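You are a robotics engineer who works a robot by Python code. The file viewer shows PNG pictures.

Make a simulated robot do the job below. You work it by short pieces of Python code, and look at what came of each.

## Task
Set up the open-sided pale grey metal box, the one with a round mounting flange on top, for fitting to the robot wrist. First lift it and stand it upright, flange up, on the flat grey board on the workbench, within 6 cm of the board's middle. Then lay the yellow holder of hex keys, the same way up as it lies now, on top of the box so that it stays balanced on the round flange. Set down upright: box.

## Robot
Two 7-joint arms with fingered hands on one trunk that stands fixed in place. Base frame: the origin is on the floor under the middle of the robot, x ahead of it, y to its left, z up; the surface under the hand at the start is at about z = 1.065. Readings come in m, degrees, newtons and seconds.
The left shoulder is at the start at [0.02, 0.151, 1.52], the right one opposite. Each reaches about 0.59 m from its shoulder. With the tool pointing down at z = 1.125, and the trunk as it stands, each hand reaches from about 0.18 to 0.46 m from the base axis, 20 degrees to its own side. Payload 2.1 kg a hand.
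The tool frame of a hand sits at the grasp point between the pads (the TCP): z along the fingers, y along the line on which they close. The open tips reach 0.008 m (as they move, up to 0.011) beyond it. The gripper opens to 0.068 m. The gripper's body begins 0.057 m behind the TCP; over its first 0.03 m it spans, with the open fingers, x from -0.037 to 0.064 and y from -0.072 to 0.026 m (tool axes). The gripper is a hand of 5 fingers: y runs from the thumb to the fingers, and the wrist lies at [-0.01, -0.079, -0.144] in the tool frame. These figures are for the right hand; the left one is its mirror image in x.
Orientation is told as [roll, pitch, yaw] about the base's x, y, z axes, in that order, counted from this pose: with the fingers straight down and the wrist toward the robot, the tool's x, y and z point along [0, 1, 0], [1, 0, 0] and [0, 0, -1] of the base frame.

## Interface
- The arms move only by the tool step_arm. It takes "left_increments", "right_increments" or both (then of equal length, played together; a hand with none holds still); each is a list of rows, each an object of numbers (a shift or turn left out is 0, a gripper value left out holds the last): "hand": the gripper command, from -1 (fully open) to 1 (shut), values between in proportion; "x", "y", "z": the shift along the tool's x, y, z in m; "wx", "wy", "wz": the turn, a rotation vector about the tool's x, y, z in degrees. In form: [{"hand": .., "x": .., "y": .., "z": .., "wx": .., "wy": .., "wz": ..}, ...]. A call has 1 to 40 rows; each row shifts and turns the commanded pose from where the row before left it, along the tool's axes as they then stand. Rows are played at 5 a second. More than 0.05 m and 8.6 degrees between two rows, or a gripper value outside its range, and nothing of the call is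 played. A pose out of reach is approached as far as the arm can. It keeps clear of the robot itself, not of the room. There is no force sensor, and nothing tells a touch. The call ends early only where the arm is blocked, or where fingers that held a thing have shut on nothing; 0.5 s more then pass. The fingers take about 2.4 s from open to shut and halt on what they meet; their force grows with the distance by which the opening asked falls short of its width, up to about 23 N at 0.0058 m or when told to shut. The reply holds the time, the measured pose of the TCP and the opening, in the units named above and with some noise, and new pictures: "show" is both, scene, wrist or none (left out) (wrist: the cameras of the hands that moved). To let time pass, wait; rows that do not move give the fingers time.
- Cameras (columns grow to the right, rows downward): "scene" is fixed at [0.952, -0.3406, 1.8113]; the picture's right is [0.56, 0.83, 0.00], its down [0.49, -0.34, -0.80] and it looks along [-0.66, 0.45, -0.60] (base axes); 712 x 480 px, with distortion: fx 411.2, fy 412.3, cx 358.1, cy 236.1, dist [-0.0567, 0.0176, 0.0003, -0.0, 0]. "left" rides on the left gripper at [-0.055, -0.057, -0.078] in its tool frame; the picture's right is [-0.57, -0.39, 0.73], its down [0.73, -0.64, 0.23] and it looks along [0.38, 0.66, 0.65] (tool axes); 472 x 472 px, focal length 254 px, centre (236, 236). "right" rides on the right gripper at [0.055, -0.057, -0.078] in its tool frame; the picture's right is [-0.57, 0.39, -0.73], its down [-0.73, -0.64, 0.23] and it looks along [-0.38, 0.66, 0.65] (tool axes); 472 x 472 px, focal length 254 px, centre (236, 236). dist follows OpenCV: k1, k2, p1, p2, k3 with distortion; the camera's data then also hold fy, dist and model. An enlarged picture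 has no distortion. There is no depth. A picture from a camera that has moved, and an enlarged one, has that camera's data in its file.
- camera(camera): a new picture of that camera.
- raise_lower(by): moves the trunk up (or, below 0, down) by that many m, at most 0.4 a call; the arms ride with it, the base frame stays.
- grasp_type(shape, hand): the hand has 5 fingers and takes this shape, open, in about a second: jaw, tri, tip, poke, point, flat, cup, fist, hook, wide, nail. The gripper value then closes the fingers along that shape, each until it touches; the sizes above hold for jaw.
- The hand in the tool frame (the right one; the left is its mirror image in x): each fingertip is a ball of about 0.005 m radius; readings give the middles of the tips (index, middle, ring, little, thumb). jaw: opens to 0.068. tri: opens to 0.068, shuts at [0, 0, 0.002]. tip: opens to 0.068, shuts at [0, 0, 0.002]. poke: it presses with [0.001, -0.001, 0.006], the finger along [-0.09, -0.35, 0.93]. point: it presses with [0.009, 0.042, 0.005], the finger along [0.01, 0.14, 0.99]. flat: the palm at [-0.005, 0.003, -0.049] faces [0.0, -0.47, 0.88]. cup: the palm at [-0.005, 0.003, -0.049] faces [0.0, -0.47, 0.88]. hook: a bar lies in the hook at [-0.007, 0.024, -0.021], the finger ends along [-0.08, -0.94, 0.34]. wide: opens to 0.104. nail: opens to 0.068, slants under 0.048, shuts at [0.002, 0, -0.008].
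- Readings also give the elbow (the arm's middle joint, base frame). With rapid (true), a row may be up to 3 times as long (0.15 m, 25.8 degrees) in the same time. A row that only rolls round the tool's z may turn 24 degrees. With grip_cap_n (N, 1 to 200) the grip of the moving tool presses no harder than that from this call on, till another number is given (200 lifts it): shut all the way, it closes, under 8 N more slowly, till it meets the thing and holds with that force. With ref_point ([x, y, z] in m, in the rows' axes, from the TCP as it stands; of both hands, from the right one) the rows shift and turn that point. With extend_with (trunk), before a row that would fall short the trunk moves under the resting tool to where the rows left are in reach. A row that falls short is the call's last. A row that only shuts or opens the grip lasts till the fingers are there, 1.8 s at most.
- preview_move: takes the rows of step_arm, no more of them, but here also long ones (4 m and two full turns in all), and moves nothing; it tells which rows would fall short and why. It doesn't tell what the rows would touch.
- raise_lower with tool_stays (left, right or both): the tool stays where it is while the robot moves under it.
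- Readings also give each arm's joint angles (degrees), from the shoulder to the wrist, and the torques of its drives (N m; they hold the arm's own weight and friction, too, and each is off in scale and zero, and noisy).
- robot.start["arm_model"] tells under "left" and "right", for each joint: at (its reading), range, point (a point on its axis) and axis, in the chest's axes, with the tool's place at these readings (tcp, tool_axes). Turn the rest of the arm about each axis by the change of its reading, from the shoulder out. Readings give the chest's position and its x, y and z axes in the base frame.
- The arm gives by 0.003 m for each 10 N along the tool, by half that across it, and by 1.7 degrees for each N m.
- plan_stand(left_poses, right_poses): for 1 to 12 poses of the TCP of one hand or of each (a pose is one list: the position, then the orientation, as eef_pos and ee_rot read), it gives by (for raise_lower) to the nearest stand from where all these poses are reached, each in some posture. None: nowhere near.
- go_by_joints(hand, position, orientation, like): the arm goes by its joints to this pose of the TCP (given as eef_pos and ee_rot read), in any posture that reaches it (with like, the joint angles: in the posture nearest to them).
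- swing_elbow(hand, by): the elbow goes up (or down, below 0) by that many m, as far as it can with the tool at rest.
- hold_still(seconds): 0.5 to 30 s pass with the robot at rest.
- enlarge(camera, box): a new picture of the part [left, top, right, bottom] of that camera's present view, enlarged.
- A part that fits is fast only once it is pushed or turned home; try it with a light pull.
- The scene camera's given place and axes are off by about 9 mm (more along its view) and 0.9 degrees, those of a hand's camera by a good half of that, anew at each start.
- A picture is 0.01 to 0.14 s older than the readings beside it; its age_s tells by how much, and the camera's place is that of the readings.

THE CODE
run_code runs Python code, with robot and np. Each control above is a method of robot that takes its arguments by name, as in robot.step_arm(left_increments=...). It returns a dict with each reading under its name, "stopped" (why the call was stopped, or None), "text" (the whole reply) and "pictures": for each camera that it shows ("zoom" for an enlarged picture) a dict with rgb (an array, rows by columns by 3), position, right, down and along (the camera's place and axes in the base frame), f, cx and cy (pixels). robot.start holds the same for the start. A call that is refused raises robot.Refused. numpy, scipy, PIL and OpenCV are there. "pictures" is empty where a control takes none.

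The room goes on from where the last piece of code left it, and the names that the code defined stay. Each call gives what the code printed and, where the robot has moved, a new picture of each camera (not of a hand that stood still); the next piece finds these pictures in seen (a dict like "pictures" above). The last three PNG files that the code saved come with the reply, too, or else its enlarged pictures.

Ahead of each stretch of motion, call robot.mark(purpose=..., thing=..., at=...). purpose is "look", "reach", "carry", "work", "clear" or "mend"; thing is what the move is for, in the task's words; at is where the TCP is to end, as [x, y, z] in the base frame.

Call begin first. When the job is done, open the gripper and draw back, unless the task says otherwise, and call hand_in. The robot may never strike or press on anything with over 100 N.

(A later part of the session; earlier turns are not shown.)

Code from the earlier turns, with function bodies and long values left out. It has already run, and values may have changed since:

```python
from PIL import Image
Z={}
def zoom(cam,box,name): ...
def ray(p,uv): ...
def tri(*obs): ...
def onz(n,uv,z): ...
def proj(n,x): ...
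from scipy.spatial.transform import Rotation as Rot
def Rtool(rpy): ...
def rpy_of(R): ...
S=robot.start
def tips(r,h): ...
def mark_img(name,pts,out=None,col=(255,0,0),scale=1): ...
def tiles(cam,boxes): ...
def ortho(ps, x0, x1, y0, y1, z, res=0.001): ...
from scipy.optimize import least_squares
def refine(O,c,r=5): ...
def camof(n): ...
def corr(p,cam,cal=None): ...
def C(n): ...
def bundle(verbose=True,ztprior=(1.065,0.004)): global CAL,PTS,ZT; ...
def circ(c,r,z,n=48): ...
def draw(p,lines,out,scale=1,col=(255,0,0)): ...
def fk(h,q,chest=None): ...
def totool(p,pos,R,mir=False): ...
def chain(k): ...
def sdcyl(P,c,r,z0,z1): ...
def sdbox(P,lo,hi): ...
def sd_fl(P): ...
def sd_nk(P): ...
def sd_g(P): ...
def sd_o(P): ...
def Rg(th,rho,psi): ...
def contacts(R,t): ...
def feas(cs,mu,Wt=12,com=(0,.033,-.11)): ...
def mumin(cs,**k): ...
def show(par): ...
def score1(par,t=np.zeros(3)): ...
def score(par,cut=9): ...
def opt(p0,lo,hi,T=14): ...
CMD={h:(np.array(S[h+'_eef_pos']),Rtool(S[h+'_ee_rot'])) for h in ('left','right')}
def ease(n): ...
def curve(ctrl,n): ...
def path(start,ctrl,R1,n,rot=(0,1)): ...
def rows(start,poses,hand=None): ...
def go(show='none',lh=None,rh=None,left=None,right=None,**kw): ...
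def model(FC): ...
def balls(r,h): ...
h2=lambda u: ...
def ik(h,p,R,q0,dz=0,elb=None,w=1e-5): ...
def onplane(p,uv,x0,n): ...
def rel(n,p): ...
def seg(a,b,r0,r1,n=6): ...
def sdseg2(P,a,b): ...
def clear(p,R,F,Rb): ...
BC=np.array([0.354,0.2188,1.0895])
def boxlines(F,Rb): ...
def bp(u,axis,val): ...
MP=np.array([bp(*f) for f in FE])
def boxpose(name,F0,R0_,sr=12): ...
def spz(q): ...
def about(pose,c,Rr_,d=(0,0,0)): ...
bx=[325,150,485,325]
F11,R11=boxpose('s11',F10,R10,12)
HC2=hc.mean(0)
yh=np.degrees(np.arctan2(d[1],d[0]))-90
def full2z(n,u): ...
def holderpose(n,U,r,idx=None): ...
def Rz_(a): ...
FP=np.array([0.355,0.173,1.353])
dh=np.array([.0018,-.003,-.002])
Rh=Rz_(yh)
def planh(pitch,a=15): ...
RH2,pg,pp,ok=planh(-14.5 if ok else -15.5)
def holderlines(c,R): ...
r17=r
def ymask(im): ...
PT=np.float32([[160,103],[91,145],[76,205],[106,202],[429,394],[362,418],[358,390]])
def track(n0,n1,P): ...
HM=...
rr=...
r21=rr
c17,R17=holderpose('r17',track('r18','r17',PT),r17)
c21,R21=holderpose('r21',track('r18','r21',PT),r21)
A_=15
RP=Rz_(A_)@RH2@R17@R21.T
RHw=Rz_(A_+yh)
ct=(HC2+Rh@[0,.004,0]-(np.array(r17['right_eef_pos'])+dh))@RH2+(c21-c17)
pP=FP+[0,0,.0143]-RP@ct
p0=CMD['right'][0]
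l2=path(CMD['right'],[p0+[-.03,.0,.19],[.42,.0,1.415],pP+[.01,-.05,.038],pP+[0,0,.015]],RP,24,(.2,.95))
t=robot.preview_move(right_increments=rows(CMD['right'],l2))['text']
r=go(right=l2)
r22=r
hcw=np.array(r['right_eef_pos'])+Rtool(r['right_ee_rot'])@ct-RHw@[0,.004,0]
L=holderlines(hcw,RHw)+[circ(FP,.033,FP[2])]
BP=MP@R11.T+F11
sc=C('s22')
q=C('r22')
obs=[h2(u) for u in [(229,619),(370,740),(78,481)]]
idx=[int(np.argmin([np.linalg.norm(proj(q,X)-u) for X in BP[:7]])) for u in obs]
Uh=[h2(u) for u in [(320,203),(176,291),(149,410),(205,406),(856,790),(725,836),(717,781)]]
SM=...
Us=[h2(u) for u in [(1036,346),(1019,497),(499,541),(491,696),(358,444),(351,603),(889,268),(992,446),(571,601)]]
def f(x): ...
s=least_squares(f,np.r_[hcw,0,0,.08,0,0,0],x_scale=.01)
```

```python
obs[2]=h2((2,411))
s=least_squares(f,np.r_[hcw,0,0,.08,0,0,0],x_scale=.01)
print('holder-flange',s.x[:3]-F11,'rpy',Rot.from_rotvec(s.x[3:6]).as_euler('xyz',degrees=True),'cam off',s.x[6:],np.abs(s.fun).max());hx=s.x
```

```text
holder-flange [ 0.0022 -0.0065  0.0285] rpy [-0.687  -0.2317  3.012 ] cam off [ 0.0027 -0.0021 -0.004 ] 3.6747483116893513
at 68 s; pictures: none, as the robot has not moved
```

```python
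p0=CMD['right'][0];pE=p0+[-.002,.0035,-.0157]
robot.mark(purpose='carry',thing='yellow holder of hex keys',at=[float(v) for v in pE])
r=go(right=path(CMD['right'],[pE+[0,0,.007],pE],RP,6));r23=r
zoom('right',[60,130,400,470],'r23');zoom('scene',[355,150,440,215],'s23')
holderpose('r23',track('r18','r23',PT),r23)
L=holderlines(F11+[0,-.003,.0138],Rz_(3))+[circ(F11,.033,F11[2])]
draw(C('s23'),L,'s23',2)
```

```text
time: 69.1
left_eef_pos: [0.1828, 0.3599, 1.196]
left_ee_rot: [168.5, 22.2, -37.6]
left_finger_gap: 0.0562
left_shape: cup
left_fingertips: [[-0.0131, 0.0658, -0.019], [0.0065, 0.0728, -0.0165], [0.0253, 0.0675, -0.0189], [0.0429, 0.0493, -0.0266], [-0.0353, 0.026, -0.0231]]
left_joint angles: [-23.1, 17.1, 68.5, 108.4, 147.9, -71.9, 116.4]
left_joint torques: [-0.54, 3.32, 1.32, 1.55, 0.23, 0.06, 0.02]
left_elbow: [-0.0469, 0.2387, 1.0458]
right_eef_pos: [0.3551, 0.1771, 1.3712]
right_ee_rot: [28.9, -13.0, 9.5]
right_finger_gap: 0.0311
right_shape: jaw
right_fingertips: [[0.0041, 0.0217, 0.0032], [-0.0072, 0.0187, 0.0023], [-0.0178, 0.0178, 0.0006], [-0.0278, 0.027, -0.0082], [-0.0003, -0.0219, 0.002]]
right_joint angles: [135.2, -12.2, -83.7, 46.9, -84.4, 64.9, -113.1]
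right_joint torques: [4.75, 2.67, 1.81, -1.49, -0.25, -0.32, 0.03]
right_elbow: [0.1781, -0.0786, 1.3767]
right joints allow a turn about the tool's z of: [10.0, -40.0]
trunk travel left (down, up): [-0.473, 0.431]
chest position: [0.0126, 0.0039, 1.2335]
chest axes: [[0.9991, -0.0001, -0.0421], [0.0, 1.0, -0.0023], [0.0421, 0.0023, 0.9991]]
r23 (472, 472, 3) {'position': array([0.2771, 0.1755, 1.4513]), 'right': array([ 0.4316, -0.7864,  0.442 ]), 'down': array([-0.4049, -0.6067, -0.6841]), 'along': array([ 0.8061,  0.1163, -0.5802]), 'f': 352.8, 'cx': 244.3, 'cy': 147.2, 'age_s': 0.044}
s23 (481, 712, 3) {'position': array([ 0.952 , -0.3406,  1.8113]), 'right': array([0.561 , 0.8278, 0.    ]), 'down': array([ 0.4946, -0.3352, -0.8018]), 'along': array([-0.6638,  0.4499, -0.5975]), 'f': 3033.9, 'cx': 63.8, 'cy': 636.3, 'age_s': 0.03}
r23 centre in tool [-0.0057 -0.0053 -0.0049] rpy [-30.    6.7 -10.4] res 6.1
tips in holder frame
 [[ 0.0256  0.0151  0.0028]
 [ 0.0246  0.0047 -0.0023]
 [ 0.0254 -0.0054 -0.0061]
 [ 0.0352 -0.0175 -0.0015]
 [-0.0164  0.0064 -0.0065]]
at 69 s; pictures: scene, right, r23.png, s23.png
```

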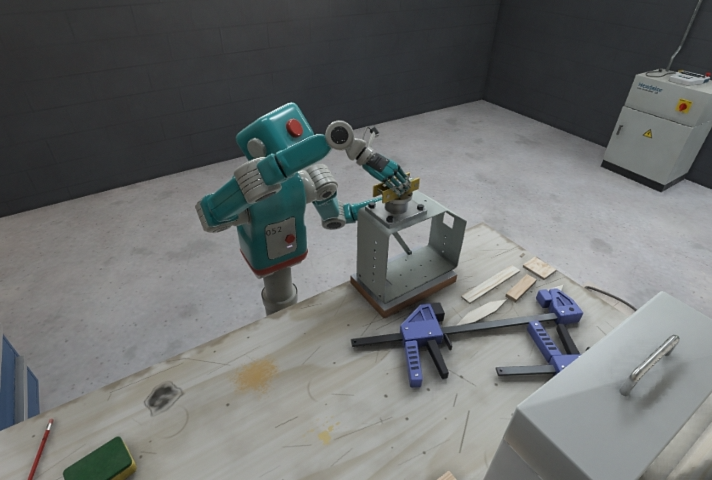

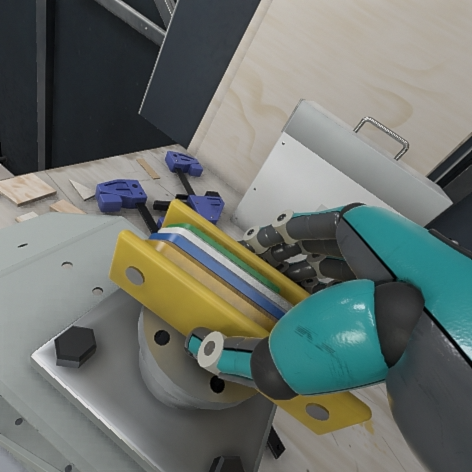

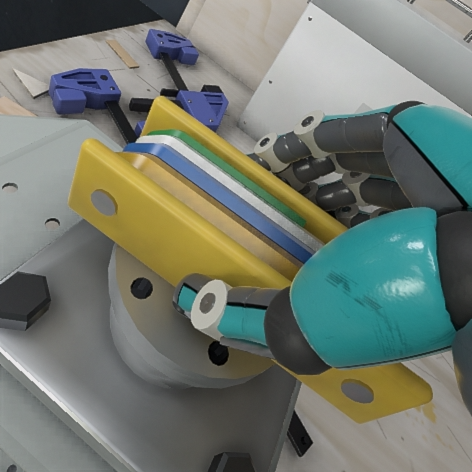

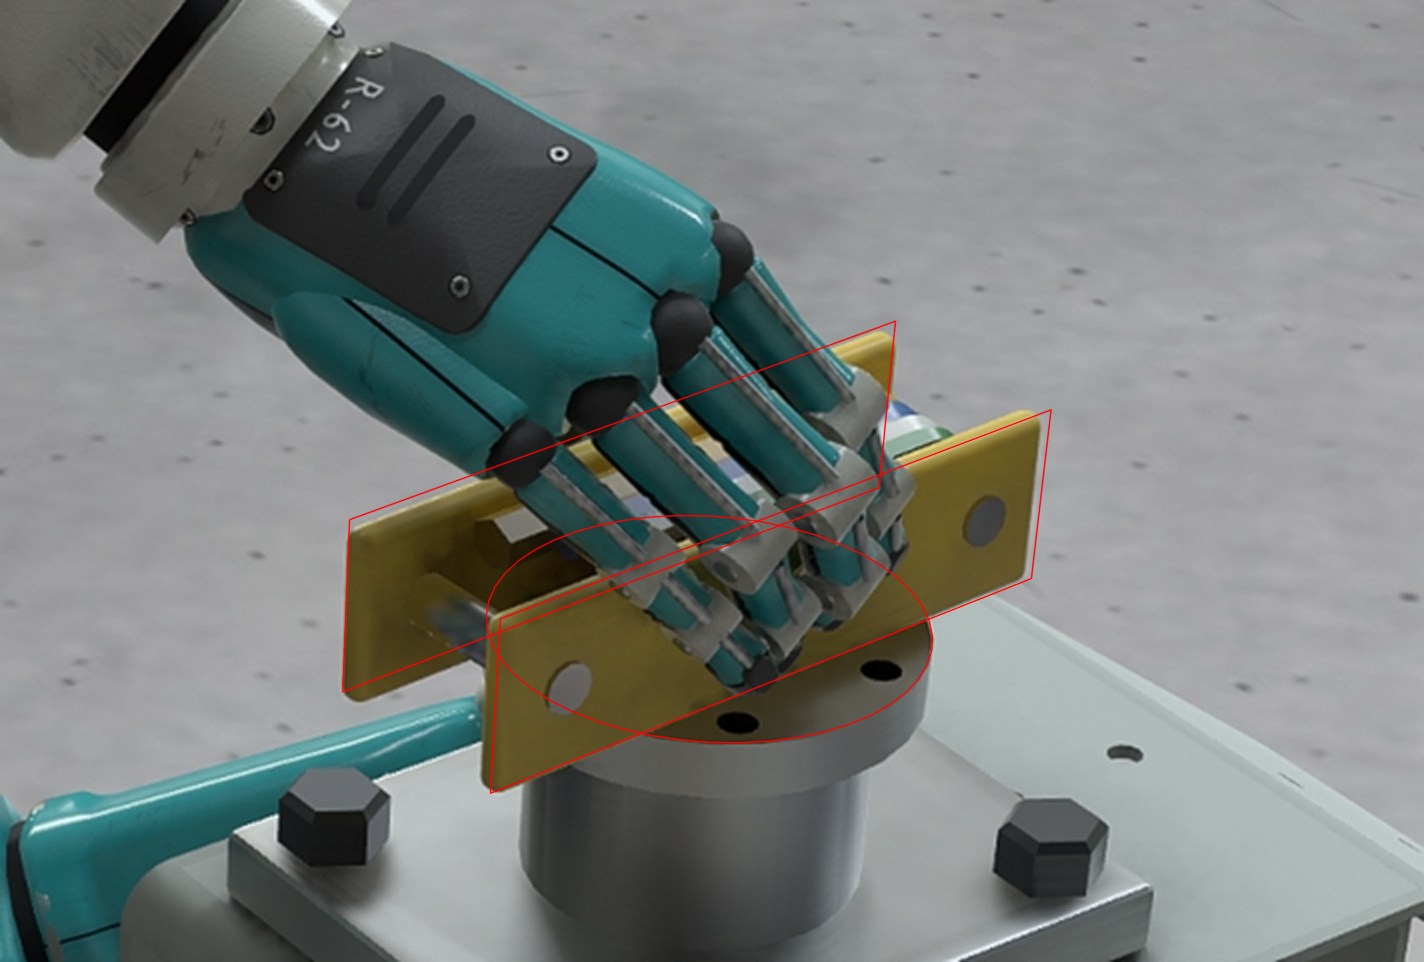

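```python
p0=CMD['right'][0]
pr_=path(CMD['right'],[p0+[.001,-.028,.04],p0+[.005,-.19,.055]],RP,11)
t=robot.preview_move(right_increments=rows(CMD['right'],pr_))['text'];print(t);assert 'every row' in t
robot.mark(purpose='clear',thing='yellow holder of hex keys',at=[float(v) for v in pr_[-1][0]])
r=go(right=[CMD['right']]*2,rh=-0.65)
ft=np.array(r['right_fingertips'])
if ft[:4,1].min()>.027 and ft[4,1]<-.028:
    r=go(right=pr_)
zoom('scene',[355,150,440,215],'s24');zoom('scene',bx,'s25');F25,R25=boxpose('s25',F11,R11,6)
```

```text
every row is in reach
right fingertips at the last pose, as now bent (base frame): [[0.38, -0.005, 1.43], [0.38, -0.015, 1.425], [0.382, -0.026, 1.422], [0.391, -0.037, 1.426], [0.339, -0.016, 1.419]]
time: 70.3
left_eef_pos: [0.1829, 0.3599, 1.196]
left_ee_rot: [168.5, 22.2, -37.6]
left_finger_gap: 0.0562
left_shape: cup
left_fingertips: [[-0.0131, 0.0658, -0.019], [0.0065, 0.0728, -0.0165], [0.0253, 0.0675, -0.0189], [0.0429, 0.0493, -0.0266], [-0.0353, 0.026, -0.0231]]
left_joint angles: [-23.1, 17.2, 68.4, 108.4, 147.9, -71.9, 116.4]
left_joint torques: [-0.75, 2.85, 1.47, 1.7, 0.24, 0.06, 0.03]
left_elbow: [-0.0469, 0.2387, 1.0458]
right_eef_pos: [0.3551, 0.1769, 1.3715]
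right_ee_rot: [28.9, -13.0, 9.6]
right_finger_gap: 0.0566
right_shape: jaw
right_fingertips: [[0.0043, 0.0332, 0.0025], [-0.0071, 0.0325, 0.0021], [-0.0182, 0.0328, 0.0005], [-0.0288, 0.0314, -0.0086], [-0.0002, -0.0332, 0.002]]
right_joint angles: [135.1, -12.2, -83.8, 46.9, -84.4, 64.8, -113.2]
right_joint torques: [4.75, 2.86, 1.53, -0.88, -0.19, -0.17, 0.09]
right_elbow: [0.1761, -0.0797, 1.377]
right joints allow a turn about the tool's z of: [10.0, -40.0]
trunk travel left (down, up): [-0.473, 0.431]
chest position: [0.0124, 0.0038, 1.2335]
chest axes: [[0.9991, -0.0001, -0.042], [0.0, 1.0, -0.0022], [0.042, 0.0022, 0.9991]]
time: 73.6
left_eef_pos: [0.1828, 0.3597, 1.1961]
left_ee_rot: [168.5, 22.2, -37.6]
left_finger_gap: 0.0562
left_shape: cup
left_fingertips: [[-0.0131, 0.0658, -0.019], [0.0065, 0.0728, -0.0165], [0.0253, 0.0675, -0.0189], [0.0429, 0.0493, -0.0266], [-0.0353, 0.026, -0.0231]]
left_joint angles: [-23.0, 17.3, 68.4, 107.8, 147.9, -72.2, 116.3]
left_joint torques: [-0.63, 3.06, 1.43, 1.65, 0.25, 0.05, 0.03]
left_elbow: [-0.0494, 0.2367, 1.0461]
right_eef_pos: [0.3605, -0.0131, 1.4251]
right_ee_rot: [28.9, -12.9, 9.6]
right_finger_gap: 0.0562
right_shape: jaw
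right_fingertips: [[0.0043, 0.0332, 0.0025], [-0.0071, 0.0325, 0.0021], [-0.0182, 0.0328, 0.0005], [-0.0281, 0.0322, -0.0102], [-0.0002, -0.0332, 0.002]]
right_joint angles: [138.0, 24.8, -80.2, 66.2, -74.1, 75.6, -129.6]
right_joint torques: [4.86, -0.74, 1.85, -0.96, -0.14, -0.2, 0.08]
right_elbow: [0.1718, -0.222, 1.3867]
right joints allow a turn about the tool's z of: [50.0, -30.0]
trunk travel left (down, up): [-0.473, 0.431]
chest position: [0.0109, 0.0008, 1.2352]
chest axes: [[0.9991, -0.0001, -0.0418], [0.0, 1.0, -0.001], [0.0418, 0.001, 0.9991]]
s24 (481, 712, 3) {'position': array([ 0.952 , -0.3406,  1.8113]), 'right': array([0.561 , 0.8278, 0.    ]), 'down': array([ 0.4946, -0.3352, -0.8018]), 'along': array([-0.6638,  0.4499, -0.5975]), 'f': 3033.9, 'cx': 63.8, 'cy': 636.3, 'age_s': 0.038}
s25 (481, 712, 3) {'position': array([ 0.952 , -0.3406,  1.8113]), 'right': array([0.561 , 0.8278, 0.    ]), 'down': array([ 0.4946, -0.3352, -0.8018]), 'along': array([-0.6638,  0.4499, -0.5975]), 'f': 1125.0, 'cx': 226.3, 'cy': 236.6, 'age_s': 0.038}
15 pts, med res 0.16 flange [0.3557 0.1723 1.3552] rpy [0.1 0.1 0.5]
bottom corners [[0.2968 0.1124 1.093 ]
 [0.2949 0.3474 1.0935]
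 [0.4148 0.1134 1.0928]
 [0.4129 0.3484 1.0933]]
at 74 s; pictures: scene, right, s24.png, s25.png
```

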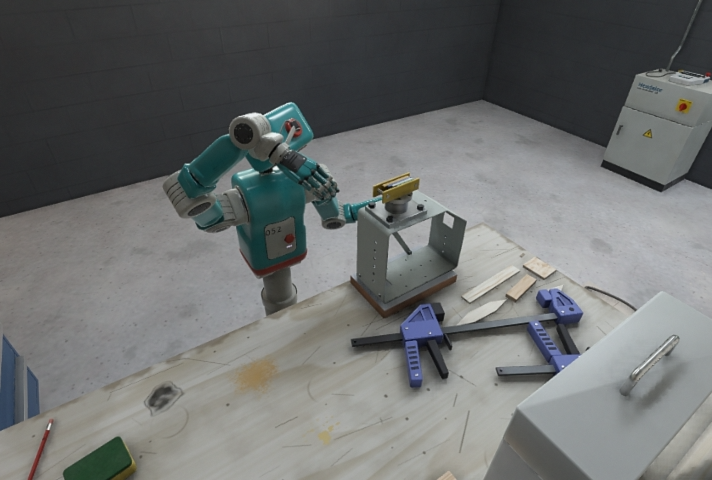

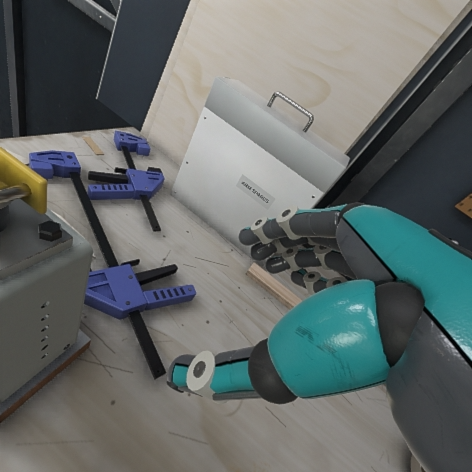

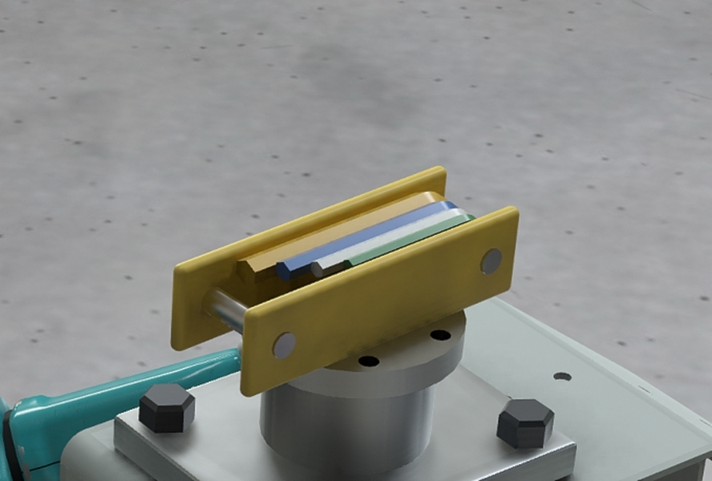

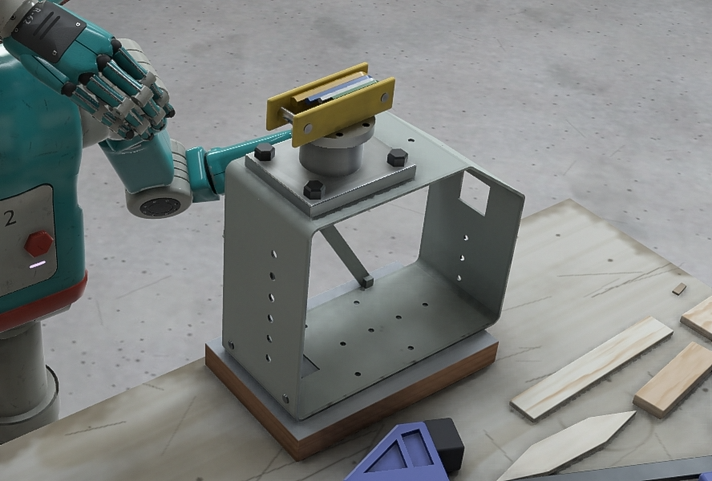

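```python
robot.hold_still(seconds=3)
zoom('scene',[355,150,440,215],'s26')
print('holder shift px',(track('s24','s26',np.float32([[516,211],[248,392],[178,270],[441,170]]))-np.float32([[516,211],[248,392],[178,270],[441,170]])).round(1))
print('box middle - board middle',(F25+R25@[0,.0575,0]-BC)[:2],'flange',(F25-BC)[:2])
a=S['pictures']['scene']['rgb'];b=robot.camera(camera='scene')['pictures']['scene']['rgb']
Image.fromarray(np.vstack([a[200:],b[200:],np.clip(3*np.abs(a.astype(int)-b),0,255).astype(np.uint8)[200:]])).save('diff.png')
```

```text
s26 (481, 712, 3) {'position': array([ 0.952 , -0.3406,  1.8113]), 'right': array([0.561 , 0.8278, 0.    ]), 'down': array([ 0.4946, -0.3352, -0.8018]), 'along': array([-0.6638,  0.4499, -0.5975]), 'f': 3033.9, 'cx': 63.8, 'cy': 636.3, 'age_s': 0.032}
holder shift px [[-0. -0.]
 [-0.  0.]
 [ 0. -0.]
 [ 0.  0.]]
box middle - board middle [0.0013 0.011 ] flange [ 0.0017 -0.0465]
at 77 s; pictures: scene, s26.png, diff.png
```

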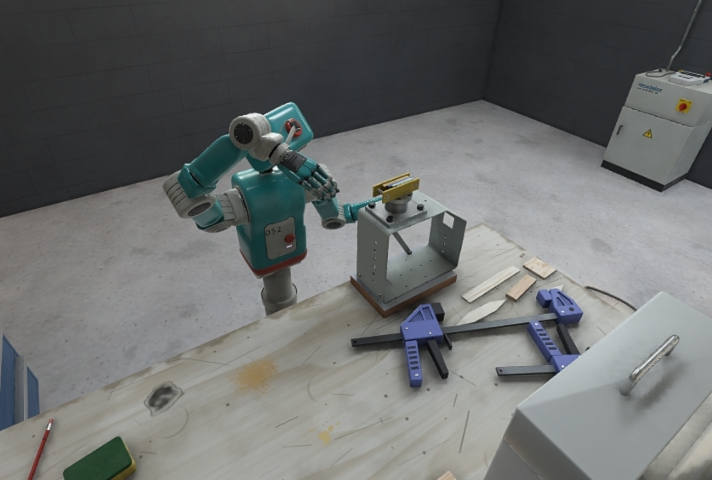

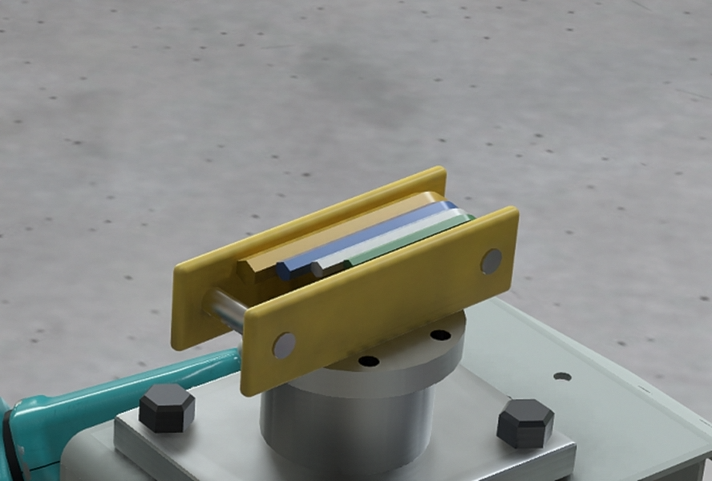

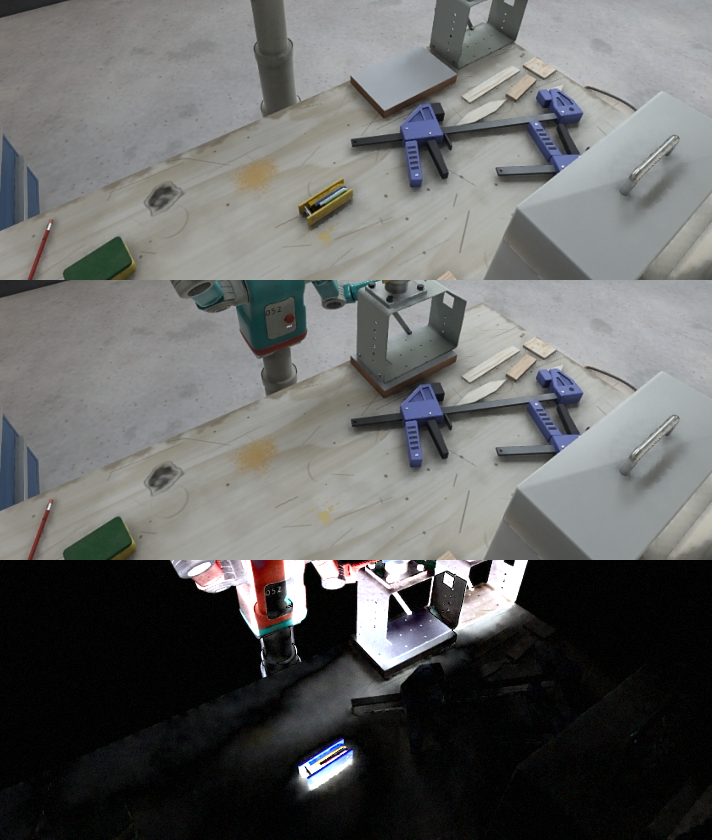

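Request:
hand_in()

```text
Handed in.
```

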